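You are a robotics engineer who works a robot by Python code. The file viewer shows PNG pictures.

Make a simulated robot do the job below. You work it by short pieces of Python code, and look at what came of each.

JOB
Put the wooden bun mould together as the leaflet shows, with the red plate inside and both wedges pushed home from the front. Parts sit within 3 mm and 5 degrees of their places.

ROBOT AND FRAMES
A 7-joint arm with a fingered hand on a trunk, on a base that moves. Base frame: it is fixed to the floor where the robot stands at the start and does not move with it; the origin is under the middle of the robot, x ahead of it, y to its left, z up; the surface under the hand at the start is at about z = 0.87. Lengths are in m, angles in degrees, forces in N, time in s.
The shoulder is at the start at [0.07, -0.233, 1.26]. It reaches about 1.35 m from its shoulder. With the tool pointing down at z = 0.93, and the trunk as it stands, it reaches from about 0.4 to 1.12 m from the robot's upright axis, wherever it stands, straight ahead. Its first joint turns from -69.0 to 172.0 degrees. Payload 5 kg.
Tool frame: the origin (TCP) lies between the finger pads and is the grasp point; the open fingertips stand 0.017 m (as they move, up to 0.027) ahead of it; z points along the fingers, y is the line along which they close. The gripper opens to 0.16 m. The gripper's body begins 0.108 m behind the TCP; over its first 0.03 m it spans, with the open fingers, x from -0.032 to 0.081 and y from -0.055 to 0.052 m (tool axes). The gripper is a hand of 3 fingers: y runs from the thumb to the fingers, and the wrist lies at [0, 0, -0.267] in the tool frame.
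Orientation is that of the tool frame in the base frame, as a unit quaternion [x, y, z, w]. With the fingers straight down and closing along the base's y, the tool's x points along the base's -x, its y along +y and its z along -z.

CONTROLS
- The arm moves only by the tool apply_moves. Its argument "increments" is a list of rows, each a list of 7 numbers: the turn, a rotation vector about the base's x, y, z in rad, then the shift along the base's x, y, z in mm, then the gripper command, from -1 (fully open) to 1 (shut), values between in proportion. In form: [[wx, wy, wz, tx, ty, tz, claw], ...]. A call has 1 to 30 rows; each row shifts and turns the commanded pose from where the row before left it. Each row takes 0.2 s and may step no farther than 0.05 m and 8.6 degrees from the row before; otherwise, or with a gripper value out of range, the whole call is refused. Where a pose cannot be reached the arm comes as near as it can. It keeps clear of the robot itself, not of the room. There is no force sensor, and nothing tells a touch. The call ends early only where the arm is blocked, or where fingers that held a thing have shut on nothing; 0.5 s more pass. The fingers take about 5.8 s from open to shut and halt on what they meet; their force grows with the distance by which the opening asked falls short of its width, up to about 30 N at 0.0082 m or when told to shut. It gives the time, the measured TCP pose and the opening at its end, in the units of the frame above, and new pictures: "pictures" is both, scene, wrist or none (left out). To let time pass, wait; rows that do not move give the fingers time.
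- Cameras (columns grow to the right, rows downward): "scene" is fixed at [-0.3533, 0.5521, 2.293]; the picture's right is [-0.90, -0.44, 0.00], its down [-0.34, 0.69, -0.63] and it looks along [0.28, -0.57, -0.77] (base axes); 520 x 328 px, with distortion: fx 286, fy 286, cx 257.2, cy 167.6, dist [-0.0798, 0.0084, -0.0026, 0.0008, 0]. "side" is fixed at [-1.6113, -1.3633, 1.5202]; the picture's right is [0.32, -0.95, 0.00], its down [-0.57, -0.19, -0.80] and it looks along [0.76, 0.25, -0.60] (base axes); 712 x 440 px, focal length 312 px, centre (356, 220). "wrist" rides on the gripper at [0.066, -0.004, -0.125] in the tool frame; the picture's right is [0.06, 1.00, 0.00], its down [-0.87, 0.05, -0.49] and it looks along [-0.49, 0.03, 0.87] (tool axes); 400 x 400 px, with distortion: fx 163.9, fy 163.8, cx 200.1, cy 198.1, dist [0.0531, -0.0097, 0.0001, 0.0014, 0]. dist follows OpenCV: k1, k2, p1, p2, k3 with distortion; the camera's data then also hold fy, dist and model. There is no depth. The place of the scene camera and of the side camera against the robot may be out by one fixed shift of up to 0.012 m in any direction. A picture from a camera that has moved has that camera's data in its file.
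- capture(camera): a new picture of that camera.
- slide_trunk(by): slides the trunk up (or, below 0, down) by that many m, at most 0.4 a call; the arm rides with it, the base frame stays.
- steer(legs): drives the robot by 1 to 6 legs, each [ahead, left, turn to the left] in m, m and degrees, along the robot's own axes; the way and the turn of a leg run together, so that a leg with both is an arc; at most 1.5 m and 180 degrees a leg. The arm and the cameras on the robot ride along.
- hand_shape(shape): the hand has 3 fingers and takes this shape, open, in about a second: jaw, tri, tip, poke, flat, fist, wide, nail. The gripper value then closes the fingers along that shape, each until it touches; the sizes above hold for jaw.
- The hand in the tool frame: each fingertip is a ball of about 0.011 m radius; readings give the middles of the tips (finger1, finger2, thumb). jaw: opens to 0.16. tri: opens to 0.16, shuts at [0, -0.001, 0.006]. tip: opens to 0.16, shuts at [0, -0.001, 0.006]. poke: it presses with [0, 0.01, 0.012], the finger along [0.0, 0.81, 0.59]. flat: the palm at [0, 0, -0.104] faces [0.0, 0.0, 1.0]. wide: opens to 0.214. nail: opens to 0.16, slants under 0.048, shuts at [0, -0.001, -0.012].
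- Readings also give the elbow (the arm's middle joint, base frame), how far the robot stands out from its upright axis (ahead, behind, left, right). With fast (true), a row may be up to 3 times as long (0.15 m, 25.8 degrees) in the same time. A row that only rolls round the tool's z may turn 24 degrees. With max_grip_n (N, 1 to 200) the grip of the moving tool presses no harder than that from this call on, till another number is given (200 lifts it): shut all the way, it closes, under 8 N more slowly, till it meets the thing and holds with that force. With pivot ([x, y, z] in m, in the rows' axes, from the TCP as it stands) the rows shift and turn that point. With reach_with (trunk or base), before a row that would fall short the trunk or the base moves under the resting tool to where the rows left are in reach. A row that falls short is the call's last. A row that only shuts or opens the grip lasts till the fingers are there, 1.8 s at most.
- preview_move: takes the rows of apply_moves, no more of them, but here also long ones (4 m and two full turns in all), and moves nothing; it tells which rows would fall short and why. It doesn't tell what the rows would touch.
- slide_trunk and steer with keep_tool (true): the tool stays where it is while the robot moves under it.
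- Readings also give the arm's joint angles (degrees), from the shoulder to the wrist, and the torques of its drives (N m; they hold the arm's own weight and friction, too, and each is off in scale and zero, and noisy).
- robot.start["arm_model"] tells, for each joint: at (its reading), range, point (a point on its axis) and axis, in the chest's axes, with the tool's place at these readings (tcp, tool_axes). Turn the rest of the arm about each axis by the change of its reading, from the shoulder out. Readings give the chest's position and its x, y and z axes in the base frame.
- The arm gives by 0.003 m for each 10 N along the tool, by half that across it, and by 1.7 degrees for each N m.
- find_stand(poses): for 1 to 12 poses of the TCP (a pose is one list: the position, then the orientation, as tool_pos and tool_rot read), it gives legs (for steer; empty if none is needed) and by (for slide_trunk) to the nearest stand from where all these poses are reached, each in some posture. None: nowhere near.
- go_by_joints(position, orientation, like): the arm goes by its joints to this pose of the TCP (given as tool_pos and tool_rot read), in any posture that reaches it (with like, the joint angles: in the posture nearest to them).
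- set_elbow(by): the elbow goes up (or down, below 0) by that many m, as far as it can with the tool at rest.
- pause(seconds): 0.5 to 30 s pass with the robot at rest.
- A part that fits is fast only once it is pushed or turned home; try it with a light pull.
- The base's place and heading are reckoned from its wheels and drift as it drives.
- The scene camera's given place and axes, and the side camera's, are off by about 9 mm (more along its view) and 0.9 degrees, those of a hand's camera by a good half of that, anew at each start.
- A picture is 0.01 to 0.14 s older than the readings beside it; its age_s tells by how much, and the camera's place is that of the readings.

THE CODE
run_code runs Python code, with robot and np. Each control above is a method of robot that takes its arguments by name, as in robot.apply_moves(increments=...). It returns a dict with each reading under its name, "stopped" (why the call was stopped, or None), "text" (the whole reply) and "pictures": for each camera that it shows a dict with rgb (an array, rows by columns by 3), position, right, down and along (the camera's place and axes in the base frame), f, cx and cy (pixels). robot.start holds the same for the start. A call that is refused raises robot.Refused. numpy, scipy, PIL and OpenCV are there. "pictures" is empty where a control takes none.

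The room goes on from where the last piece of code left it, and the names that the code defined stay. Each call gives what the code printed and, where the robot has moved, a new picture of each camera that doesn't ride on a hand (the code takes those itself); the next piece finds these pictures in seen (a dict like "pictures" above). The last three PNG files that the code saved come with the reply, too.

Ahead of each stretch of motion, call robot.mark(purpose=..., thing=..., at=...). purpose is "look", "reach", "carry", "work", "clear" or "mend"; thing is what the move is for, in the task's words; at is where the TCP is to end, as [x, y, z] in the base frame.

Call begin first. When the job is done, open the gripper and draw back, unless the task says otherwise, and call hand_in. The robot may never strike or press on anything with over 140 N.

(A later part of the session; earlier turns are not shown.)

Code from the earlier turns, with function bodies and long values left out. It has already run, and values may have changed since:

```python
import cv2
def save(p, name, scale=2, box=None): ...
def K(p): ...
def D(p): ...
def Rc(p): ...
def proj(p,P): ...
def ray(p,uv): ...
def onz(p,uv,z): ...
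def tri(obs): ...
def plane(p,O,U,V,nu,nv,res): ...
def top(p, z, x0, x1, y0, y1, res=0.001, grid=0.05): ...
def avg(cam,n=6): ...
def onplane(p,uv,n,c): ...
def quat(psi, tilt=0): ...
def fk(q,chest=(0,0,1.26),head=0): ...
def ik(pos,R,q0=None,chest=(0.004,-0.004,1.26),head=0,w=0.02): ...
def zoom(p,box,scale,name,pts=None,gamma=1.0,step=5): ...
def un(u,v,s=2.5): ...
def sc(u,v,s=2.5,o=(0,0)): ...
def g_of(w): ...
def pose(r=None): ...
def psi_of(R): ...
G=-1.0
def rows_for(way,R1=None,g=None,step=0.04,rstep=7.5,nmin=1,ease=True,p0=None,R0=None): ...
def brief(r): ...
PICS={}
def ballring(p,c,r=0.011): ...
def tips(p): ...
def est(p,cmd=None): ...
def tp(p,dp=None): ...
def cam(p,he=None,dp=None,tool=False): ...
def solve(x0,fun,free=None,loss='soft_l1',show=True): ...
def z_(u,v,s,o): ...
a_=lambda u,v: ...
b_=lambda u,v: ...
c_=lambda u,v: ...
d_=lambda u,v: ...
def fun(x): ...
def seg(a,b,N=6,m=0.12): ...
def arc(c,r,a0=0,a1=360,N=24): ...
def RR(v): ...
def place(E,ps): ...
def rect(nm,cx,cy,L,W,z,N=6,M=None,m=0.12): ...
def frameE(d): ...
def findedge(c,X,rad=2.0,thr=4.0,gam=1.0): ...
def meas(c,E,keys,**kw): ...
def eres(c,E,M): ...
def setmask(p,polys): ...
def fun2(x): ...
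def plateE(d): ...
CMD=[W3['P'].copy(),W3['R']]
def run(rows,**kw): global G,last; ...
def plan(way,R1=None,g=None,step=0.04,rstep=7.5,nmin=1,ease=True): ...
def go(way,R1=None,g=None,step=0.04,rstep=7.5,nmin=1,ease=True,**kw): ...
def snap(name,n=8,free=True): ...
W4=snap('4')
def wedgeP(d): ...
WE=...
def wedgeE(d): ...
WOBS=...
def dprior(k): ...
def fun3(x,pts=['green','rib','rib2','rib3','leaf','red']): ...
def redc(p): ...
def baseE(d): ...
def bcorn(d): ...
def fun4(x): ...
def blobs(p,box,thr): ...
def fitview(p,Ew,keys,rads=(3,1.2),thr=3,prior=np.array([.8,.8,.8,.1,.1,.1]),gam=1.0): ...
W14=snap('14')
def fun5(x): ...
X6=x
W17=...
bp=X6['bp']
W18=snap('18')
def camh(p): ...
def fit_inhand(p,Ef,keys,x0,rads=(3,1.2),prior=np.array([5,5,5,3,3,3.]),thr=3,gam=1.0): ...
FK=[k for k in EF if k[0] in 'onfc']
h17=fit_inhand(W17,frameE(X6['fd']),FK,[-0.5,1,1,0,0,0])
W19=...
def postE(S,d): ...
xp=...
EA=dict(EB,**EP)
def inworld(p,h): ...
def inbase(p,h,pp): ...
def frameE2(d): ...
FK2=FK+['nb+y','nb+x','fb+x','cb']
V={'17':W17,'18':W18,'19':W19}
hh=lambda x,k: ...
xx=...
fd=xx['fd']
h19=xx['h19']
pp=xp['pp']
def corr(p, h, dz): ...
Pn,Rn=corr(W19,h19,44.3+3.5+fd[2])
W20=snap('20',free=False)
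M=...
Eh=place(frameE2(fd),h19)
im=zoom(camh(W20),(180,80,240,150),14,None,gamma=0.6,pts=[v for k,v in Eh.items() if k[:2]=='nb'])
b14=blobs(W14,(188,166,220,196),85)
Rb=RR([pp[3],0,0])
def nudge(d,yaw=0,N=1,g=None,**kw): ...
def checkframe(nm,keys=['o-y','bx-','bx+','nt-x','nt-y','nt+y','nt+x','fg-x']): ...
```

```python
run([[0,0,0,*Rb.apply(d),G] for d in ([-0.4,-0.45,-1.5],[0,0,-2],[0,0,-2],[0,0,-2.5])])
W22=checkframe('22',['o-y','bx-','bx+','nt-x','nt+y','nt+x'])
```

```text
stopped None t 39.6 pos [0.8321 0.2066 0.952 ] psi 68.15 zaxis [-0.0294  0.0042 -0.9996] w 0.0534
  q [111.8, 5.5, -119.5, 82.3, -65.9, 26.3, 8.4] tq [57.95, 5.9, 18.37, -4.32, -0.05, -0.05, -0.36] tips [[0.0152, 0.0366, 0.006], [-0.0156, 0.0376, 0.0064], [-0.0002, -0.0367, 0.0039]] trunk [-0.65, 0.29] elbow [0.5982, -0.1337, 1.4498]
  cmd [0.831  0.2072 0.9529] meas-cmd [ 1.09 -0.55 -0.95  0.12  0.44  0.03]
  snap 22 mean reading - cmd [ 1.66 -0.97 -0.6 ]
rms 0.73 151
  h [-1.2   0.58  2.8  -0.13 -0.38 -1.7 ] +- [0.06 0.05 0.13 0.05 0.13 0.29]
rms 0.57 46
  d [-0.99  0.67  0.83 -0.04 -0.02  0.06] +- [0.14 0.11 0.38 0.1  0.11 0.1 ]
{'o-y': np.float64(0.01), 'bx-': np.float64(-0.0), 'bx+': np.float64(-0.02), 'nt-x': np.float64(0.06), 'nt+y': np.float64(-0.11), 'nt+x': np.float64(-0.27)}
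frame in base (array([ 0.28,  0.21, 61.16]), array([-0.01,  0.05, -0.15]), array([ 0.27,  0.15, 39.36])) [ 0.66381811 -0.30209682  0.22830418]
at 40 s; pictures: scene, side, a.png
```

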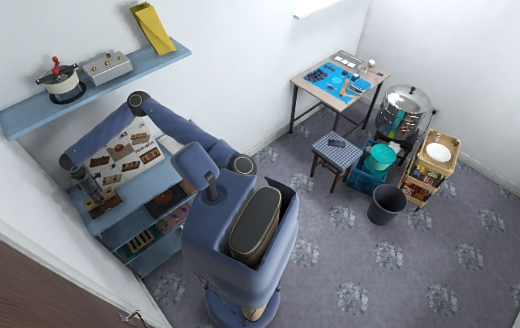

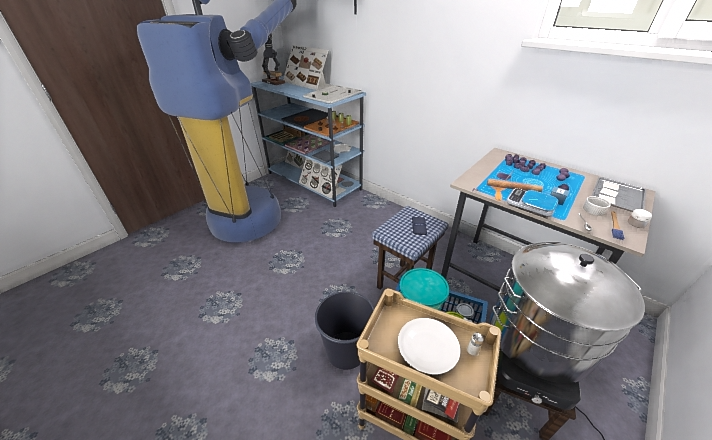

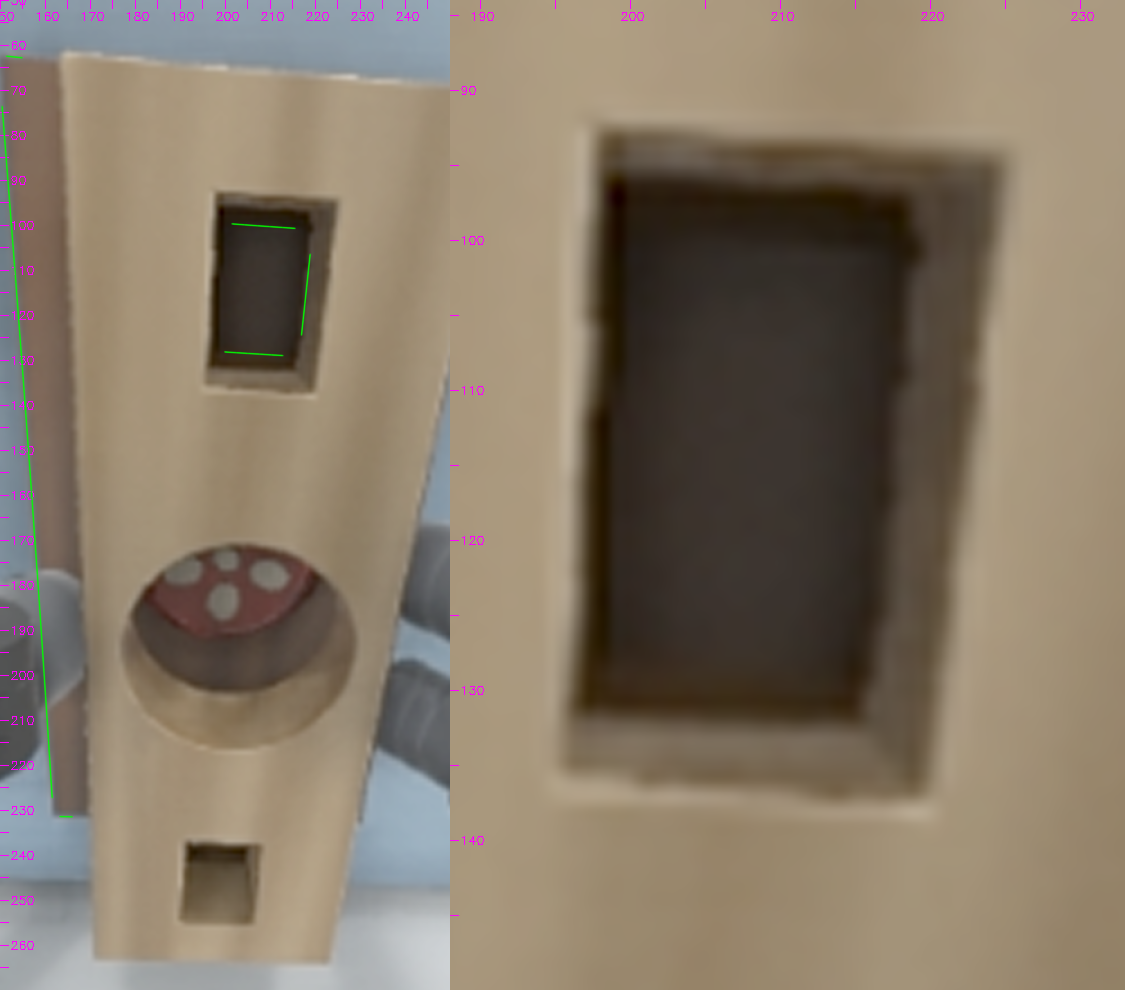

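```python
nudge([-0.2,-0.1,-27],N=6)
W23=checkframe('23',['o-y','bx-','bx+','nt-x','nc-x','nt+y','nt-y','ft+y','ft-y','ft+x'])
```

```text
stopped None t 41.2 pos [0.8324 0.2067 0.9263] psi 68.15 zaxis [-0.0294  0.0042 -0.9996] w 0.0535
  q [110.3, 5.1, -120.6, 82.2, -64.3, 25.1, 8.9] tq [57.4, 4.9, 19.82, -3.77, 0.21, 0.09, -0.43] tips [[0.0152, 0.0366, 0.006], [-0.0156, 0.0376, 0.0064], [-0.0002, -0.0367, 0.0039]] trunk [-0.65, 0.29] elbow [0.6028, -0.1327, 1.4397]
  cmd [0.831  0.2069 0.9259] meas-cmd [ 1.37 -0.23  0.35  0.12  0.44  0.03]
  snap 23 mean reading - cmd [ 1.52 -0.03  0.61]
rms 0.97 138
  h [-1.29  0.61  2.94 -0.11 -0.02 -1.6 ] +- [0.07 0.06 0.14 0.07 0.14 0.33]
rms 0.64 72
  d [-0.85  0.29  0.1   0.03 -0.07  0.12] +- [0.07 0.06 0.19 0.08 0.11 0.06]
{'o-y': np.float64(0.07), 'bx-': np.float64(0.17), 'bx+': np.float64(0.07), 'nt-x': np.float64(0.07), 'nc-x': np.float64(-0.14), 'nt+y': np.float64(-0.1), 'nt-y': np.float64(-0.03), 'ft+y': np.float64(-0.24), 'ft-y': np.float64(0.22), 'ft+x': np.float64(-0.09)}
frame in base (array([ 0.51,  0.34, 34.77]), array([ 0.07,  0.32, -0.05]), array([ 0.39,  0.32, 12.97])) [0.66790119 0.25480341 0.70174563]
at 41 s; pictures: scene, side, a.png
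```

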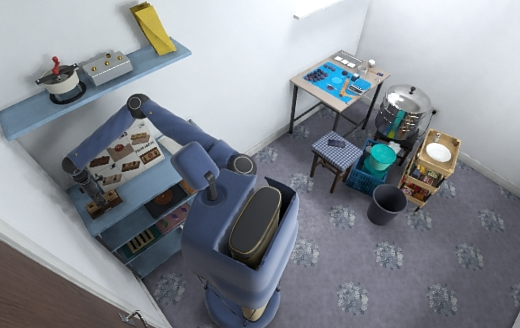

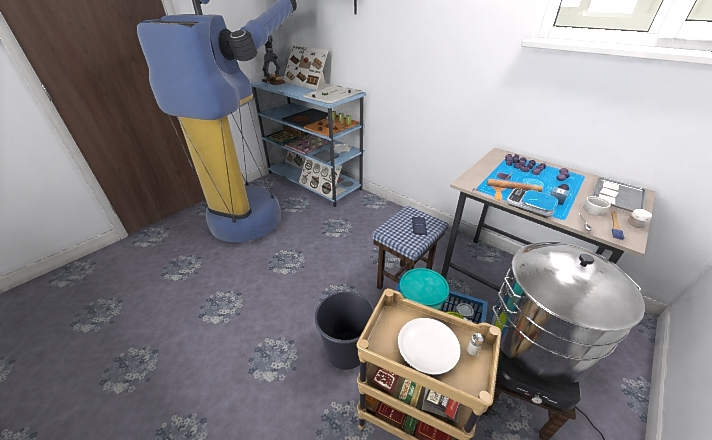

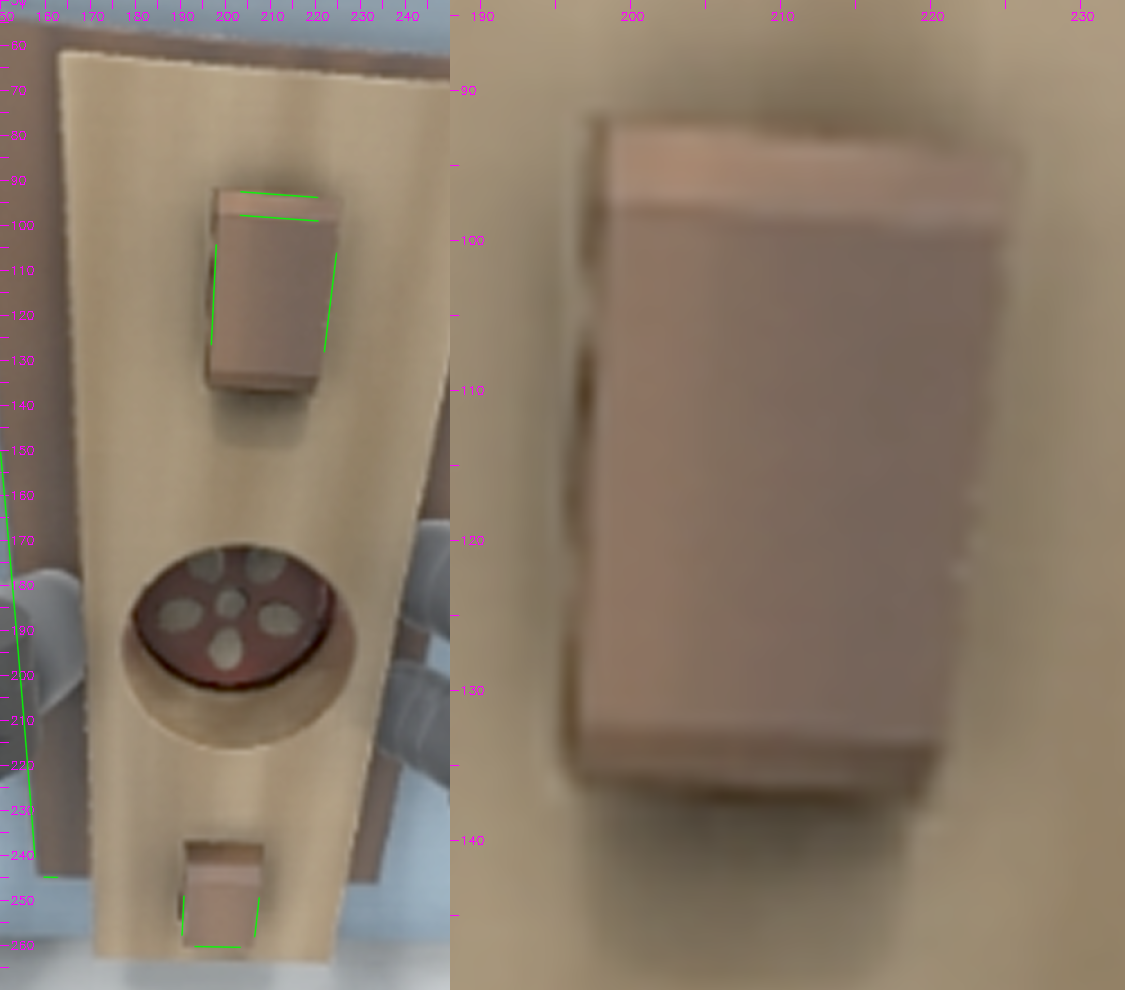

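```python
run([[0,0,0,*Rb.apply(d),G] for d in ([-0.3,-0.3,-3],[0,0,-3],[0,0,-3.5],[0,0,-3],[0,0,-2.3])])
W24=checkframe('24',['o-y','o+y','bx-','bx+','nt-x','nc-x','nt+y','nt-y','ft+y','ft-y','ft+x'])
```

```text
stopped None t 42.3 pos [0.8325 0.2065 0.9131] psi 68.15 zaxis [-0.0294  0.0042 -0.9996] w 0.0535
  q [109.4, 5.1, -120.8, 82.2, -63.8, 24.2, 8.9] tq [56.68, 5.16, 16.49, -4.96, 0.27, 0.25, -0.2] tips [[0.0148, 0.038, 0.0068], [-0.0156, 0.0376, 0.0064], [-0.0002, -0.0367, 0.0039]] trunk [-0.65, 0.29] elbow [0.6061, -0.1313, 1.4325]
  cmd [0.8312 0.2065 0.9111] meas-cmd [ 1.3  -0.04  1.95  0.12  0.44  0.03]
  snap 24 mean reading - cmd [ 1.22 -0.13  1.64]
rms 0.84 128
  h [-1.3   0.59  3.2  -0.13 -0.22 -1.43] +- [0.06 0.06 0.13 0.07 0.14 0.39]
rms 0.63 95
  d [-0.89  0.15  0.74 -0.   -0.   -0.01] +- [0.05 0.06 0.12 0.08 0.07 0.05]
{'o-y': np.float64(-0.04), 'o+y': np.float64(0.01), 'bx-': np.float64(0.33), 'bx+': np.float64(-0.05), 'nt-x': np.float64(0.01), 'nc-x': np.float64(0.0), 'nt+y': np.float64(-0.25), 'nt-y': np.float64(0.15), 'ft+y': np.float64(-0.07), 'ft-y': np.float64(0.19), 'ft+x': np.float64(0.01)}
frame in base (array([-0.14,  0.25, 21.9 ]), array([-0.04,  0.19,  0.12]), array([-0.21,  0.29,  0.1 ])) [0.32907033 0.02110205 2.37802229]
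at 42 s; pictures: scene, side, a.png
```

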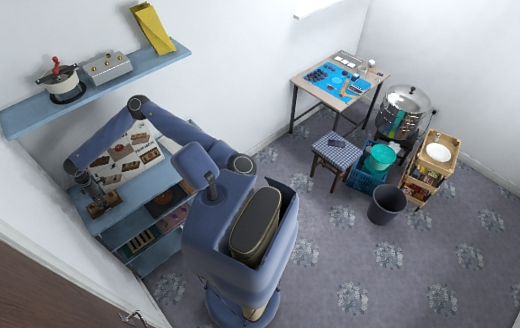

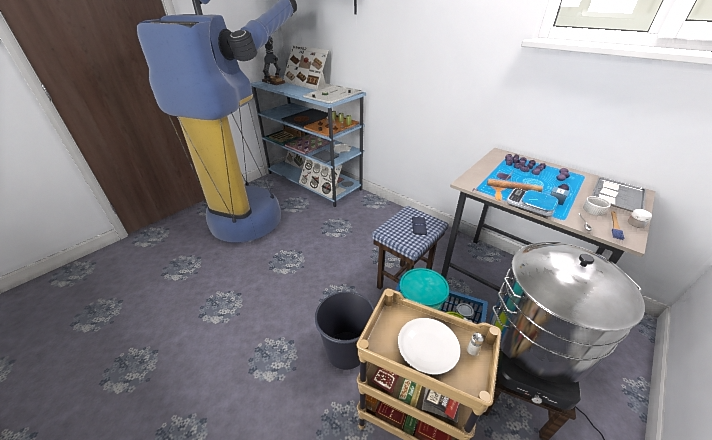

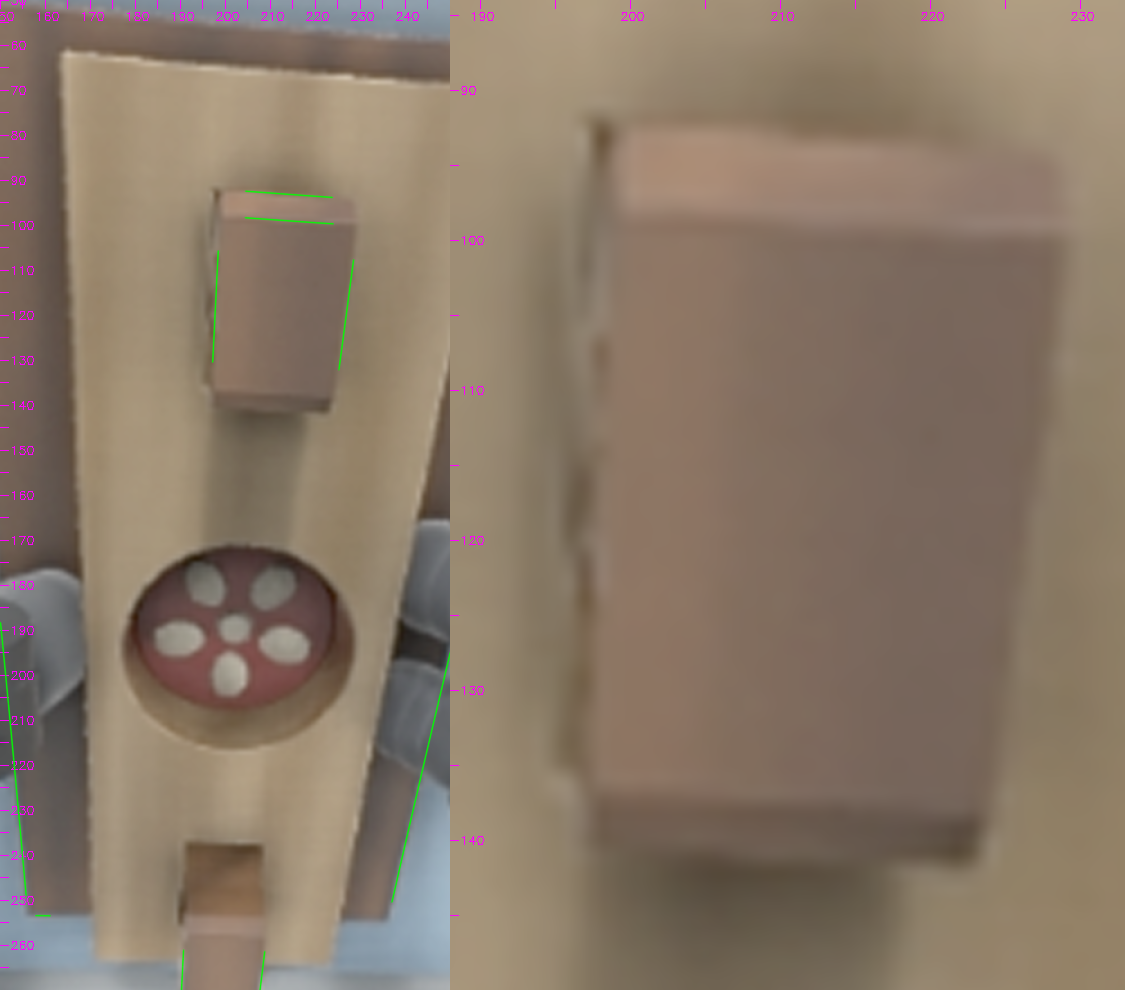

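```python
robot.mark(purpose='clear',thing='wooden frame of the bun mould',at=[0.775,0.17,0.975])
run([[0,0,0,0,0,1.5,G],[0,0,0,0,0,0,g_of(0.068)]])
rows=plan([[0.831,0.2065,0.96]],step=0.02)[:-1]
P1=CMD[0]+np.sum(rows,0)[3:6]/1000
rows+=rows_for([[0.815,0.203,0.972],[0.772,0.17,0.975]],quat(13),g_of(0.10),step=0.03,rstep=8,p0=P1,R0=CMD[1])
print(robot.preview_move(increments=[[float(v) for v in r_] for r_ in rows])['text'])
run(rows)
W25=snap('25',free=False);c=cam(W25)
save(np.rot90(W25['rgb'],2),'a.png',2.5)
save(np.rot90(zoom(c,(150,140,320,260),7,None,gamma=0.6),2),'b.png',1)
```

```text
stopped None t 43.9 pos [0.8312 0.2075 0.9133] psi 68.15 zaxis [-0.0294  0.0042 -0.9996] w 0.0685
  q [109.4, 5.2, -120.8, 82.2, -63.8, 24.2, 8.9] tq [58.85, 5.68, 16.77, -5.93, 0.13, 0.17, -0.21] tips [[0.0153, 0.0435, 0.0063], [-0.015, 0.0444, 0.0063], [-0.0001, -0.0471, 0.0054]] trunk [-0.65, 0.29] elbow [0.6076, -0.1294, 1.4263]
  cmd [0.8312 0.2065 0.9126] meas-cmd [0.   0.96 0.65 0.12 0.44 0.03]
every row is in reach
fingertips at the last pose, as now bent (base frame): [[0.747, 0.209, 0.969], [0.777, 0.216, 0.969], [0.783, 0.124, 0.97]]
stopped None t 46.6 pos [0.773  0.1703 0.9739] psi 13.21 zaxis [-0.0022  0.0018 -1.    ] w 0.0985
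  q [111.2, 13.2, -111.7, 94.6, -71.8, 19.2, 67.3] tq [55.0, 3.94, 19.85, -3.56, -0.05, 0.05, -0.45] tips [[0.0157, 0.0598, 0.0064], [-0.0146, 0.0604, 0.0056], [-0.0002, -0.0616, 0.0043]] trunk [-0.65, 0.29] elbow [0.5913, -0.2035, 1.448]
  cmd [0.772 0.17  0.975] meas-cmd [ 1.    0.3  -1.1   0.1   0.13  0.21]
  snap 25 mean reading - cmd [ 1.07  0.04 -0.39]
at 47 s; pictures: scene, side, a.png, b.png
```

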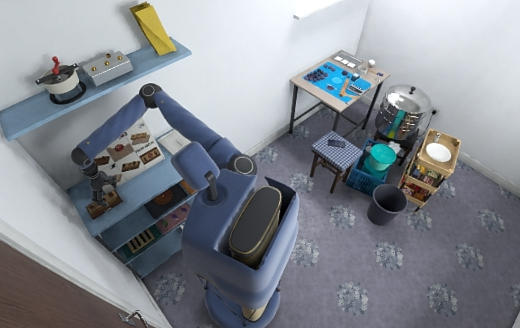

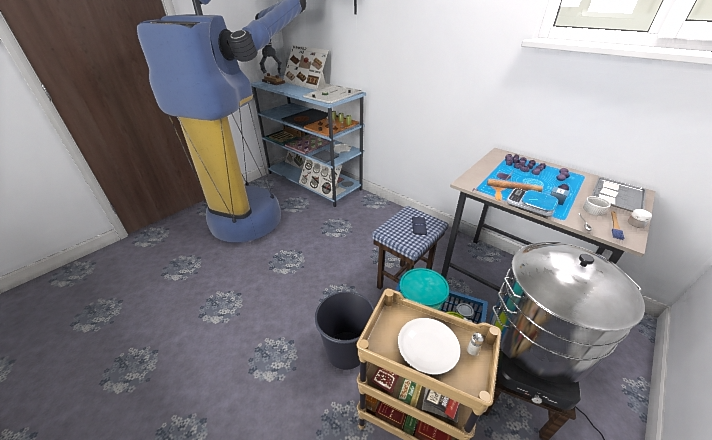

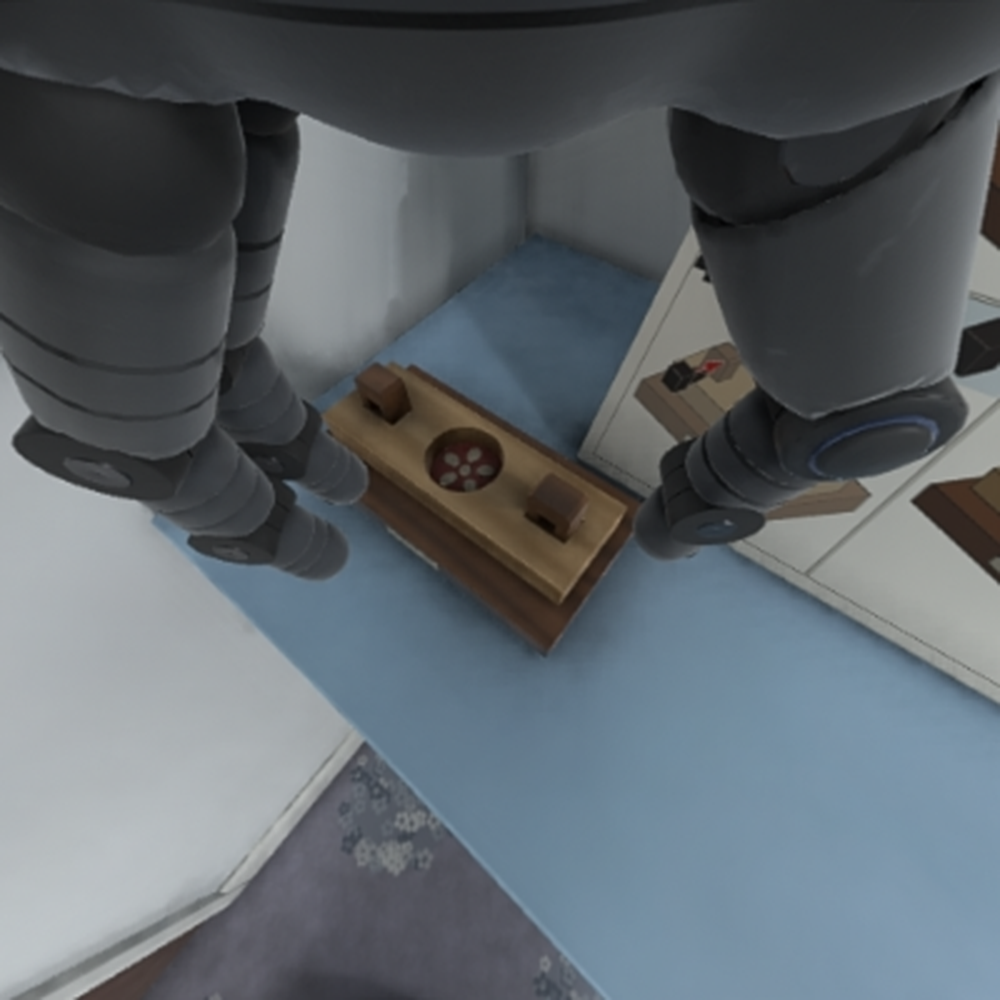

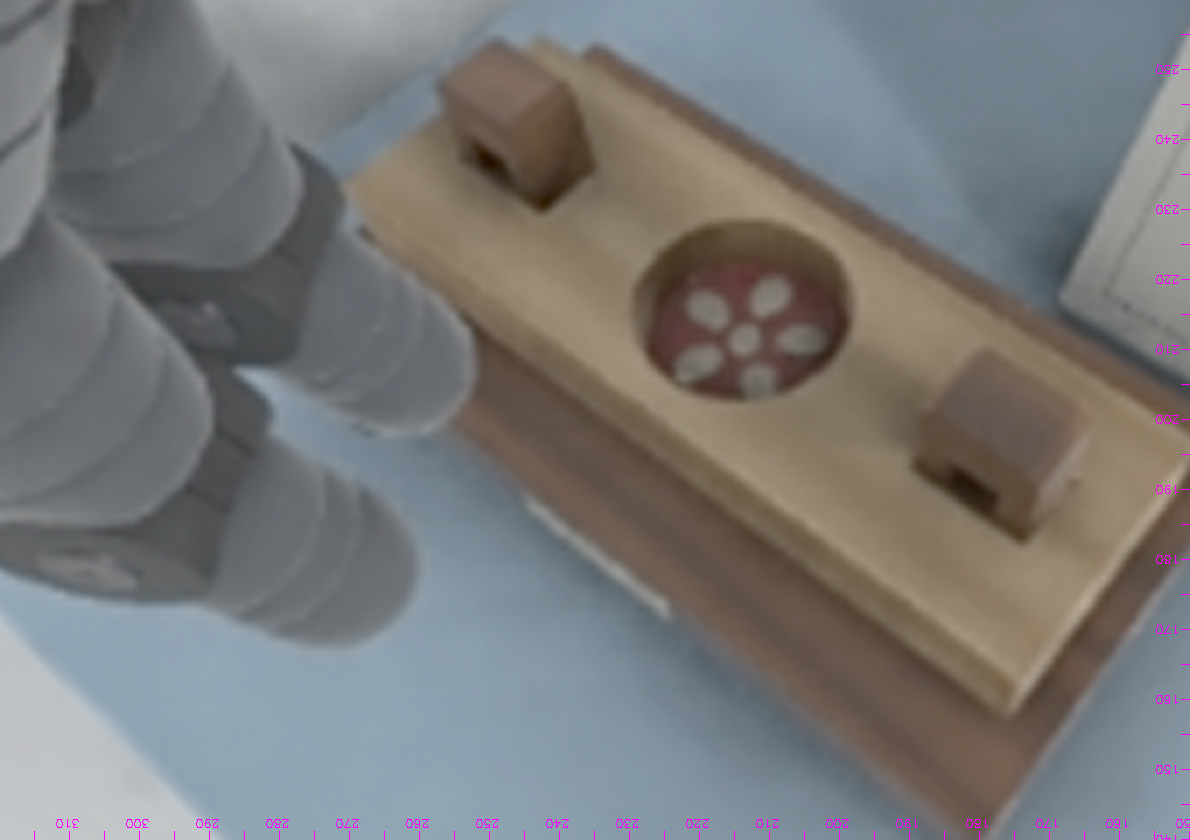

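```python
EFr={('F'+k):v for k,v in place(frameE2(fd),np.r_[pp[:2],pp[2]+21.7,pp[3]]).items()};EA.update(EFr)
setmask(W25,[[(248,160),(330,160),(330,245),(270,235),(248,215)],[(100,170),(148,170),(148,200),(100,230)]])
M=fitview(W25,EA,['o+y','o-y','Fo+y','Fo-y','Fo-x','Fc','nt-y','ft-y'],rads=(2,1.0),thr=2,prior=np.array([1,1,1,.12,.12,.2]))
c=cam(W25);ex=Rb.apply([1,0,0]);ey=Rb.apply([0,1,0]);ez=np.array([0,0,1.]);O=pp[:3]/1000
ims=[]
for s in(1,-1):
    im=plane(c,O+ex*(s*0.0595+0.02)+ey*0.008+ez*0.05,-ex,-ez,500,500,0.00008)
    im=(255*(im/255.)**0.55).astype(np.uint8)
    for k in range(-20,21,5): cv2.line(im,(int(250+k*12.5),0),(int(250+k*12.5),15),(255,0,255),1)
    for k in range(10,51,5): cv2.putText(im,'-%d'%k,(0,int((50-k)*12.5)+4),0,0.4,(255,0,255),1)
    ims.append(im)
save(np.hstack(ims),'a.png',1)
for uv in [un(535,237),un(320,398),un(150,515)]:
    P=onz(c,uv,0.871);print('shelf left edge',Rb.inv().apply(P-O))
for uv in [un(365,745),un(235,897)]:
    P=onz(c,uv,0.0);print('skirting',Rb.inv().apply(P-O))
wB=X6['wB']
robot.mark(purpose='reach',thing='first wedge',at=[0.727,-0.517,0.893])
last=robot.hand_shape(shape='tip');G=-1.0;brief(last)
W26=snap('26',free=False);save(np.rot90(W26['rgb'],2),'b.png',2.5)
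```

```text
rms 0.81 122
  d [ 1.62  0.56 -0.48  0.02  0.06  0.04] +- [0.26 0.27 0.4  0.11 0.11 0.1 ]
shelf left edge [ 0.14163524 -0.26472832 -0.02384369]
shelf left edge [ 0.14290141  0.00269827 -0.02384369]
shelf left edge [ 0.14625246  0.12984631 -0.02384369]
skirting [ 0.13830495  0.29481538 -0.89484369]
skirting [ 0.14748532  0.61429317 -0.89484369]
stopped None t 47.5 pos [0.7732 0.17   0.9741] psi 13.33 zaxis [-0.0042  0.0015 -1.    ] w 0.1602
  q [111.3, 13.2, -111.7, 94.5, -71.8, 19.3, 67.2] tq [56.71, 3.58, 19.46, -3.6, 0.1, 0.16, -0.57] tips [[0.0149, 0.0908, 0.0059], [-0.0152, 0.0897, 0.0058], [-0.0004, -0.0905, 0.0056]] trunk [-0.65, 0.29] elbow [0.5913, -0.2035, 1.448]
  snap 26 mean reading - cmd [ 1.21 -0.26 -0.24]
at 47 s; pictures: scene, side, a.png, b.png
```

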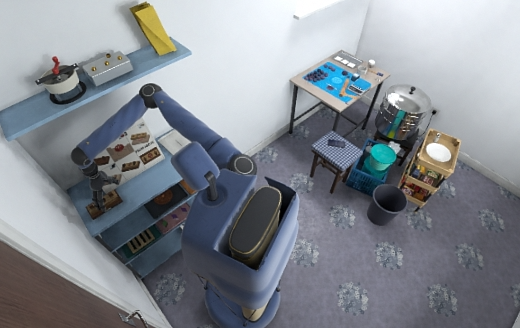

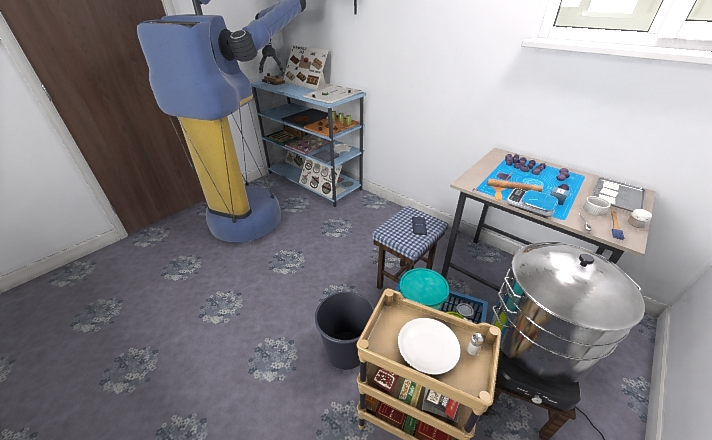

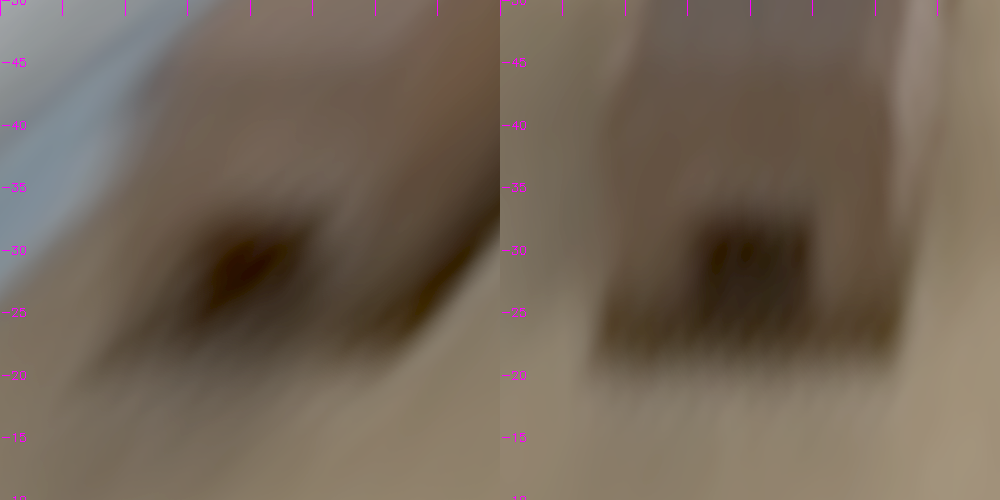

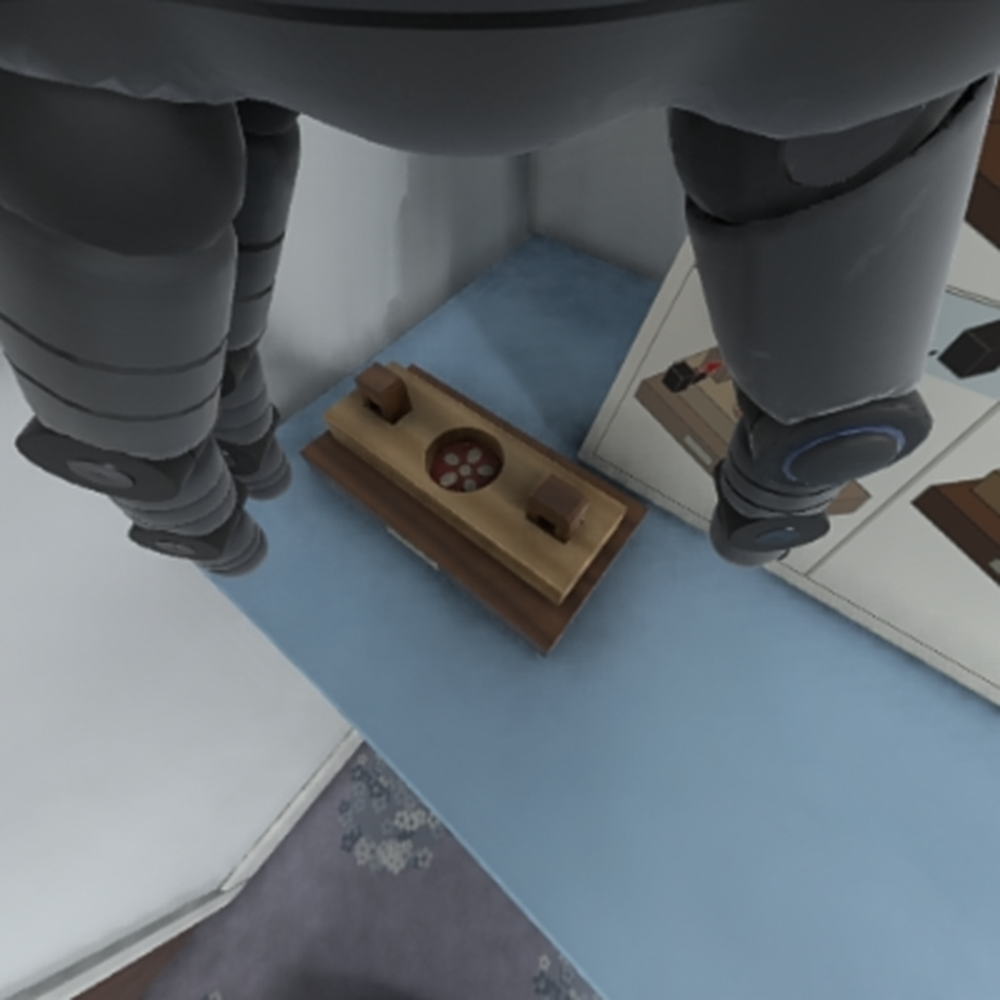

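```python
RW=RR([wB[3],0,0]);gp=wB[:3]/1000+RW.apply([-0.0105,0,0])
go([[0.71,0.0,0.98],[0.665,-0.22,0.98],[0.705,-0.43,0.96],[gp[0],gp[1]+0.001,0.925]],quat(wB[3]),g_of(0.032),step=0.036)
W27=snap('27',free=False);c=cam(W27)
save(np.rot90(W27['rgb'],2),'a.png',2.5)
zoom(c,(150,140,270,230),9,'b.png',gamma=0.6,pts=list(place(wedgeE(X6['wd']),wB).values())+[ballring(c,tp(W27)[0]+tp(W27)[1].apply(f)) for f in np.array(last['fingertips'])])
```

```text
stopped None t 52.2 pos [ 0.7278 -0.5173  0.9238] psi 12.97 zaxis [-0.0002  0.002  -1.    ] w 0.0335
  q [120.5, 64.4, -130.7, 91.4, -76.9, 12.0, 10.9] tq [37.49, -19.22, 20.62, -0.85, 0.11, -0.02, -0.46] tips [[0.0149, 0.027, 0.0065], [-0.0157, 0.0271, 0.0053], [0.0005, -0.0264, 0.0038]] trunk [-0.65, 0.29] elbow [0.3148, -0.609, 1.3746]
  cmd [ 0.7271 -0.5163  0.925 ] meas-cmd [ 0.66 -1.03 -1.2   0.11  0.01 -0.03]
  snap 27 mean reading - cmd [ 1.25 -0.81 -1.2 ]
at 52 s; pictures: scene, side, a.png, b.png
```

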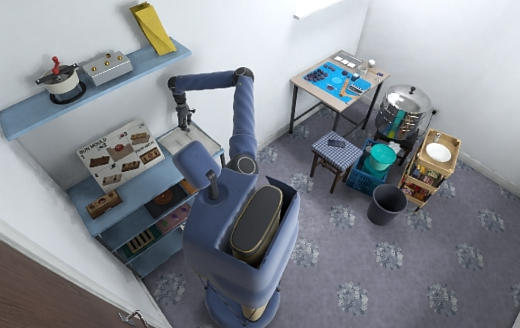

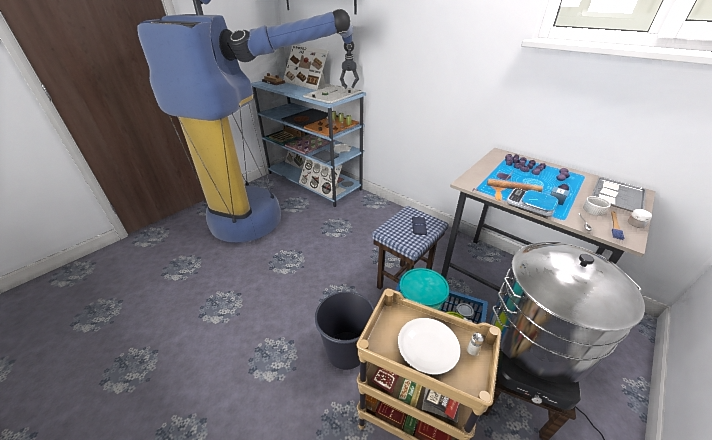

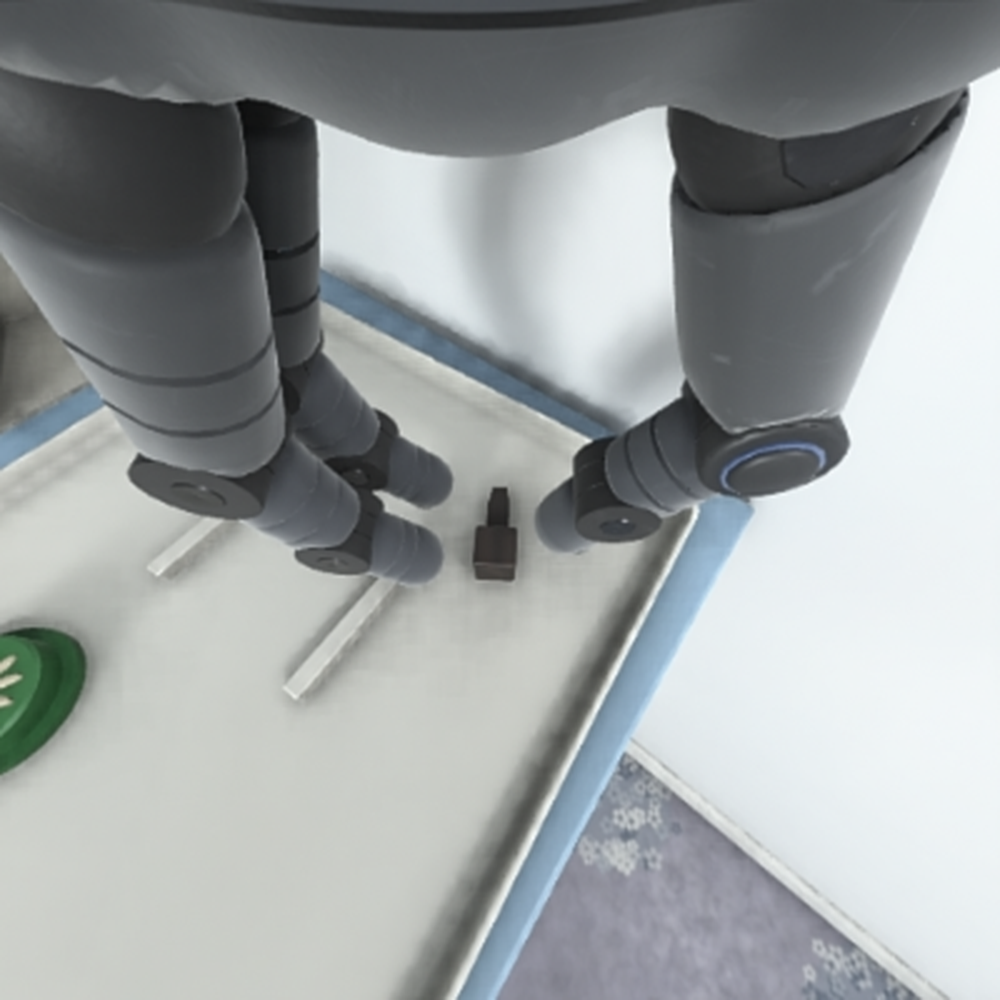

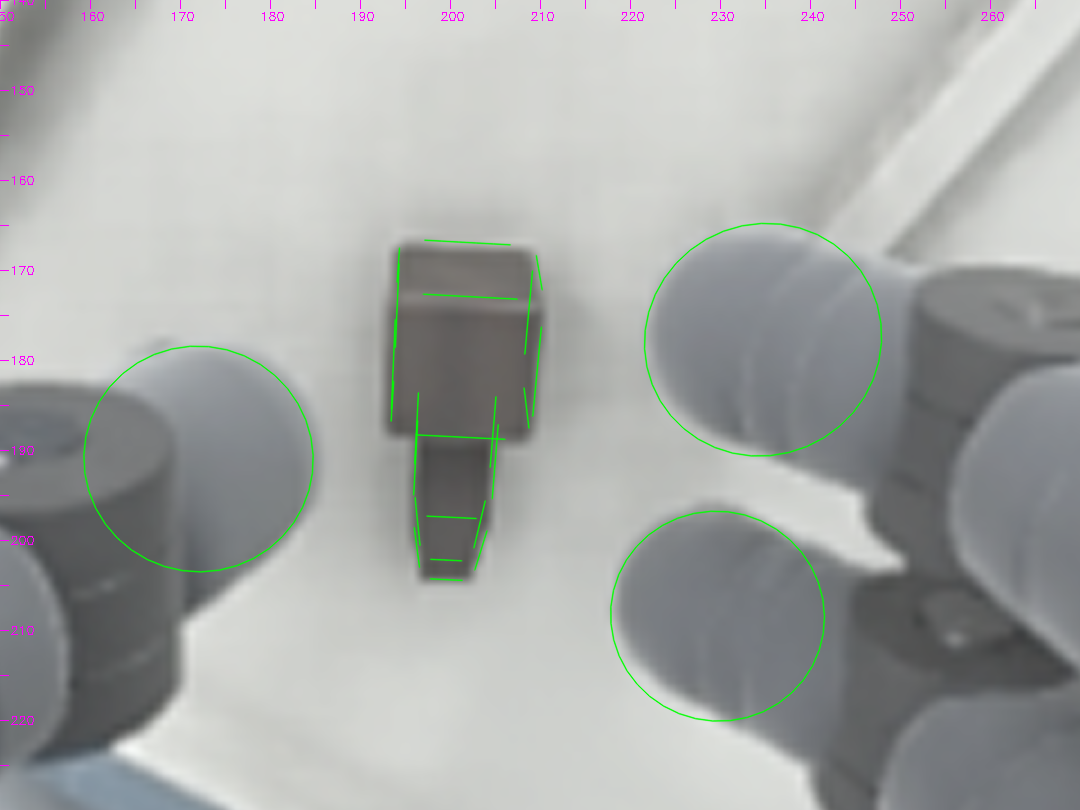

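```python
useW={'4':['hbl-hbr','hbr-hfr','hbl-hfl','hbl-gbl','gbl-gfl','rr-sr','sr-tr','tl-tr','rl-sl','sl-tl','s0l-t0l','r0l-s0l','hfl-hfr'],
      '27':['gbl-gbr','hbr-hfr','hbl-hfl','hfl-hfr','rr-sr','sr-tr','tl-tr','rl-sl','sl-tl']}
setmask(W27,[[(194,180),(207,180),(207,190),(194,190)]]);setmask(W4,[[(104,100),(112,100),(112,117),(104,117)]])
def wedgeE(d):
    P=wedgeP(d);E={a+'-'+b:seg(P[a],P[b],7,0.15) for a,b in WE}
    w=d[1];E['hfL']=seg([0,w/2-1.4,d[2]],[0,w/2-2.4,d[2]],3,0);E['hfR']=seg([0,-w/2+1.4,d[2]],[0,-w/2+2.4,d[2]],3,0);return E
setmask(W27,[[(195.5,180),(206,180),(206,190),(195.5,190)]]);useW['27']+=['hfL','hfR'];useW['27'].remove('hfl-hfr')
xw={'wd':X6['wd'].copy(),'wB':wB.copy(),'d27':np.zeros(6)}
def cw(x,k): return cam(PICS[k],dp=x['d27']) if k=='27' else cam(PICS[k])
def funw(x):
    E=place(wedgeE(x['wd']),x['wB']);WP=place(wedgeP(x['wd']),x['wB'])
    r=[eres(cw(x,k),E,MW[k])/0.3 for k in useW]+[x['d27']/dprior('27'),[(x['wB'][2]-874)/0.7]]
    for i,o in WOBS.items(): r.append(((proj(cam(PICS[i]),[WP[k] for k in o])-np.array(list(o.values())))/0.6).ravel())
    r.append((proj(cw(x,'27'),(WP['hbl']+WP['hbr'])/2)[0]-(201.8,173.6))/0.4)
    r.append((proj(cw(x,'27'),X6['rib']/1000)[0]-un(152,571))/0.7)
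    return np.concatenate(r)
for it in range(2):
    MW={k:meas(cw(xw,k),place(wedgeE(xw['wd']),xw['wB']),useW[k],rad=1.3,thr=2) for k in useW}
    xw=solve(xw,funw,show=it==1)
wd=xw['wd'];wB=xw['wB'];W27['dp']=xw['d27']
zoom(cam(W4),(55,70,130,155),12,'a.png',gamma=0.5,pts=list(place(wedgeE(wd),wB).values()))
print((tp(W27)[0]-CMD[0])*1000)
def pinch(w,back=10.0,h=19.5):
    dist=wd[1]+22.3-1.0;phi=np.degrees(np.arcsin(15/dist));psi=w[3]+phi
    thumb=w[:3]+RR([w[3],0,0]).apply([-back,-(wd[1]/2+11.5),0])
    dy=np.sqrt(dist**2-225)
    T=thumb+RR([psi,0,0]).apply([0,dy/2+0.3,0])+[0,0,h]
    return T/1000,psi,dy-22.5
print(pinch(wB))
```

```text
rms 0.72 194
  wd [17.51 16.74 19.52 10.1   9.39 16.21  9.74 27.91  6.87  5.54] +- [0.11 0.16 0.25 0.12 0.33 0.3  0.29 0.16 0.23 0.32]
  wB [ 737.38 -514.79  873.59   13.66] +- [0.08 0.3  0.58 0.21]
  d27 [-0.41  0.4  -0.17 -0.   -0.    0.02] +- [0.32 0.39 0.49 0.1  0.1  0.1 ]
[ 0.83805721 -0.41332569 -1.36808469]
(array([ 0.72168325, -0.52224181,  0.89309053]), np.float64(36.880061337637606), np.float64(12.460572033110168))
at 52 s; pictures: a.png
```

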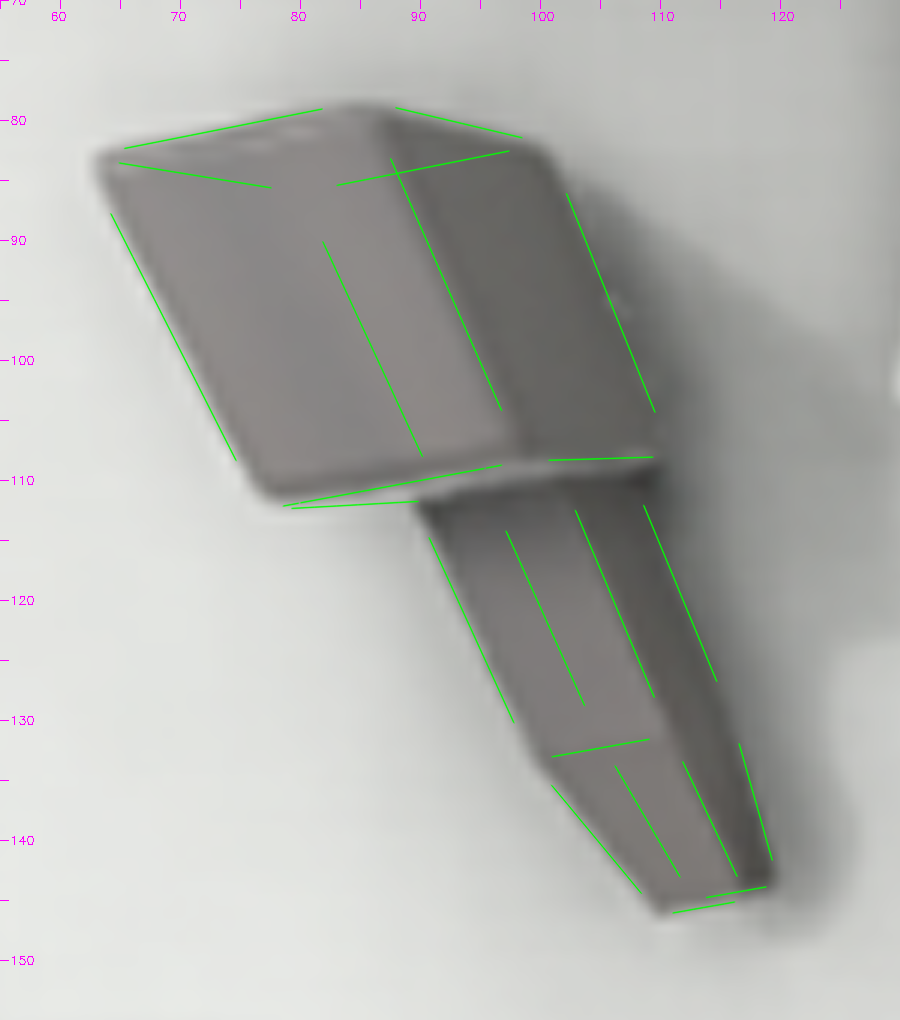

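```python
T,psi,wg=pinch(wB,9.5,19.8)
robot.mark(purpose='reach',thing='first wedge',at=list(T))
Tc=T-np.array([0.0005,-0.0004,-0.0002])
rows=plan([Tc+[0,0,0.018]],quat(psi),g_of(0.022),step=0.01,rstep=8,ease=False)
rows+=[[0,0,0,0,0,dz,g_of(0.022)] for dz in(-6,-6,-4,-2)]
print(robot.preview_move(increments=[[float(v) for v in r_] for r_ in rows])['text'])
run(rows)
W28=snap('28',free=False);c=cam(W28)
def showw(p,ws,name,box=(150,140,270,230),s=9,tips_=True,c=None):
    c=c or cam(p)
    zoom(c,box,s,name,gamma=0.6,pts=list(place(wedgeE(wd),ws).values())+([ballring(c,tp(p)[0]+tp(p)[1].apply(f)) for f in np.array(p['r']['fingertips'])] if tips_ else []))
showw(W28,wB,'a.png')
```

```text
every row is in reach
fingertips at the last pose, as now bent (base frame): [[0.693, -0.509, 0.888], [0.717, -0.491, 0.888], [0.738, -0.543, 0.889]]
stopped None t 53.9 pos [ 0.722  -0.5225  0.8929] psi 36.98 zaxis [-0.0038 -0.0013 -1.    ] w 0.0224
  q [119.3, 64.5, -133.0, 91.6, -73.8, 11.4, -12.8] tq [39.23, -19.9, 20.89, -0.41, 0.22, -0.01, -0.45] tips [[0.0148, 0.0211, 0.0059], [-0.015, 0.0213, 0.0063], [-0.0005, -0.0228, 0.0055]] trunk [-0.65, 0.29] elbow [0.3166, -0.6099, 1.3691]
  cmd [ 0.7217 -0.5217  0.8936] meas-cmd [ 0.33 -0.78 -0.69 -0.07  0.22  0.1 ]
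  snap 28 mean reading - cmd [ 1.4  -0.58 -0.31]
at 54 s; pictures: scene, side, a.png
```

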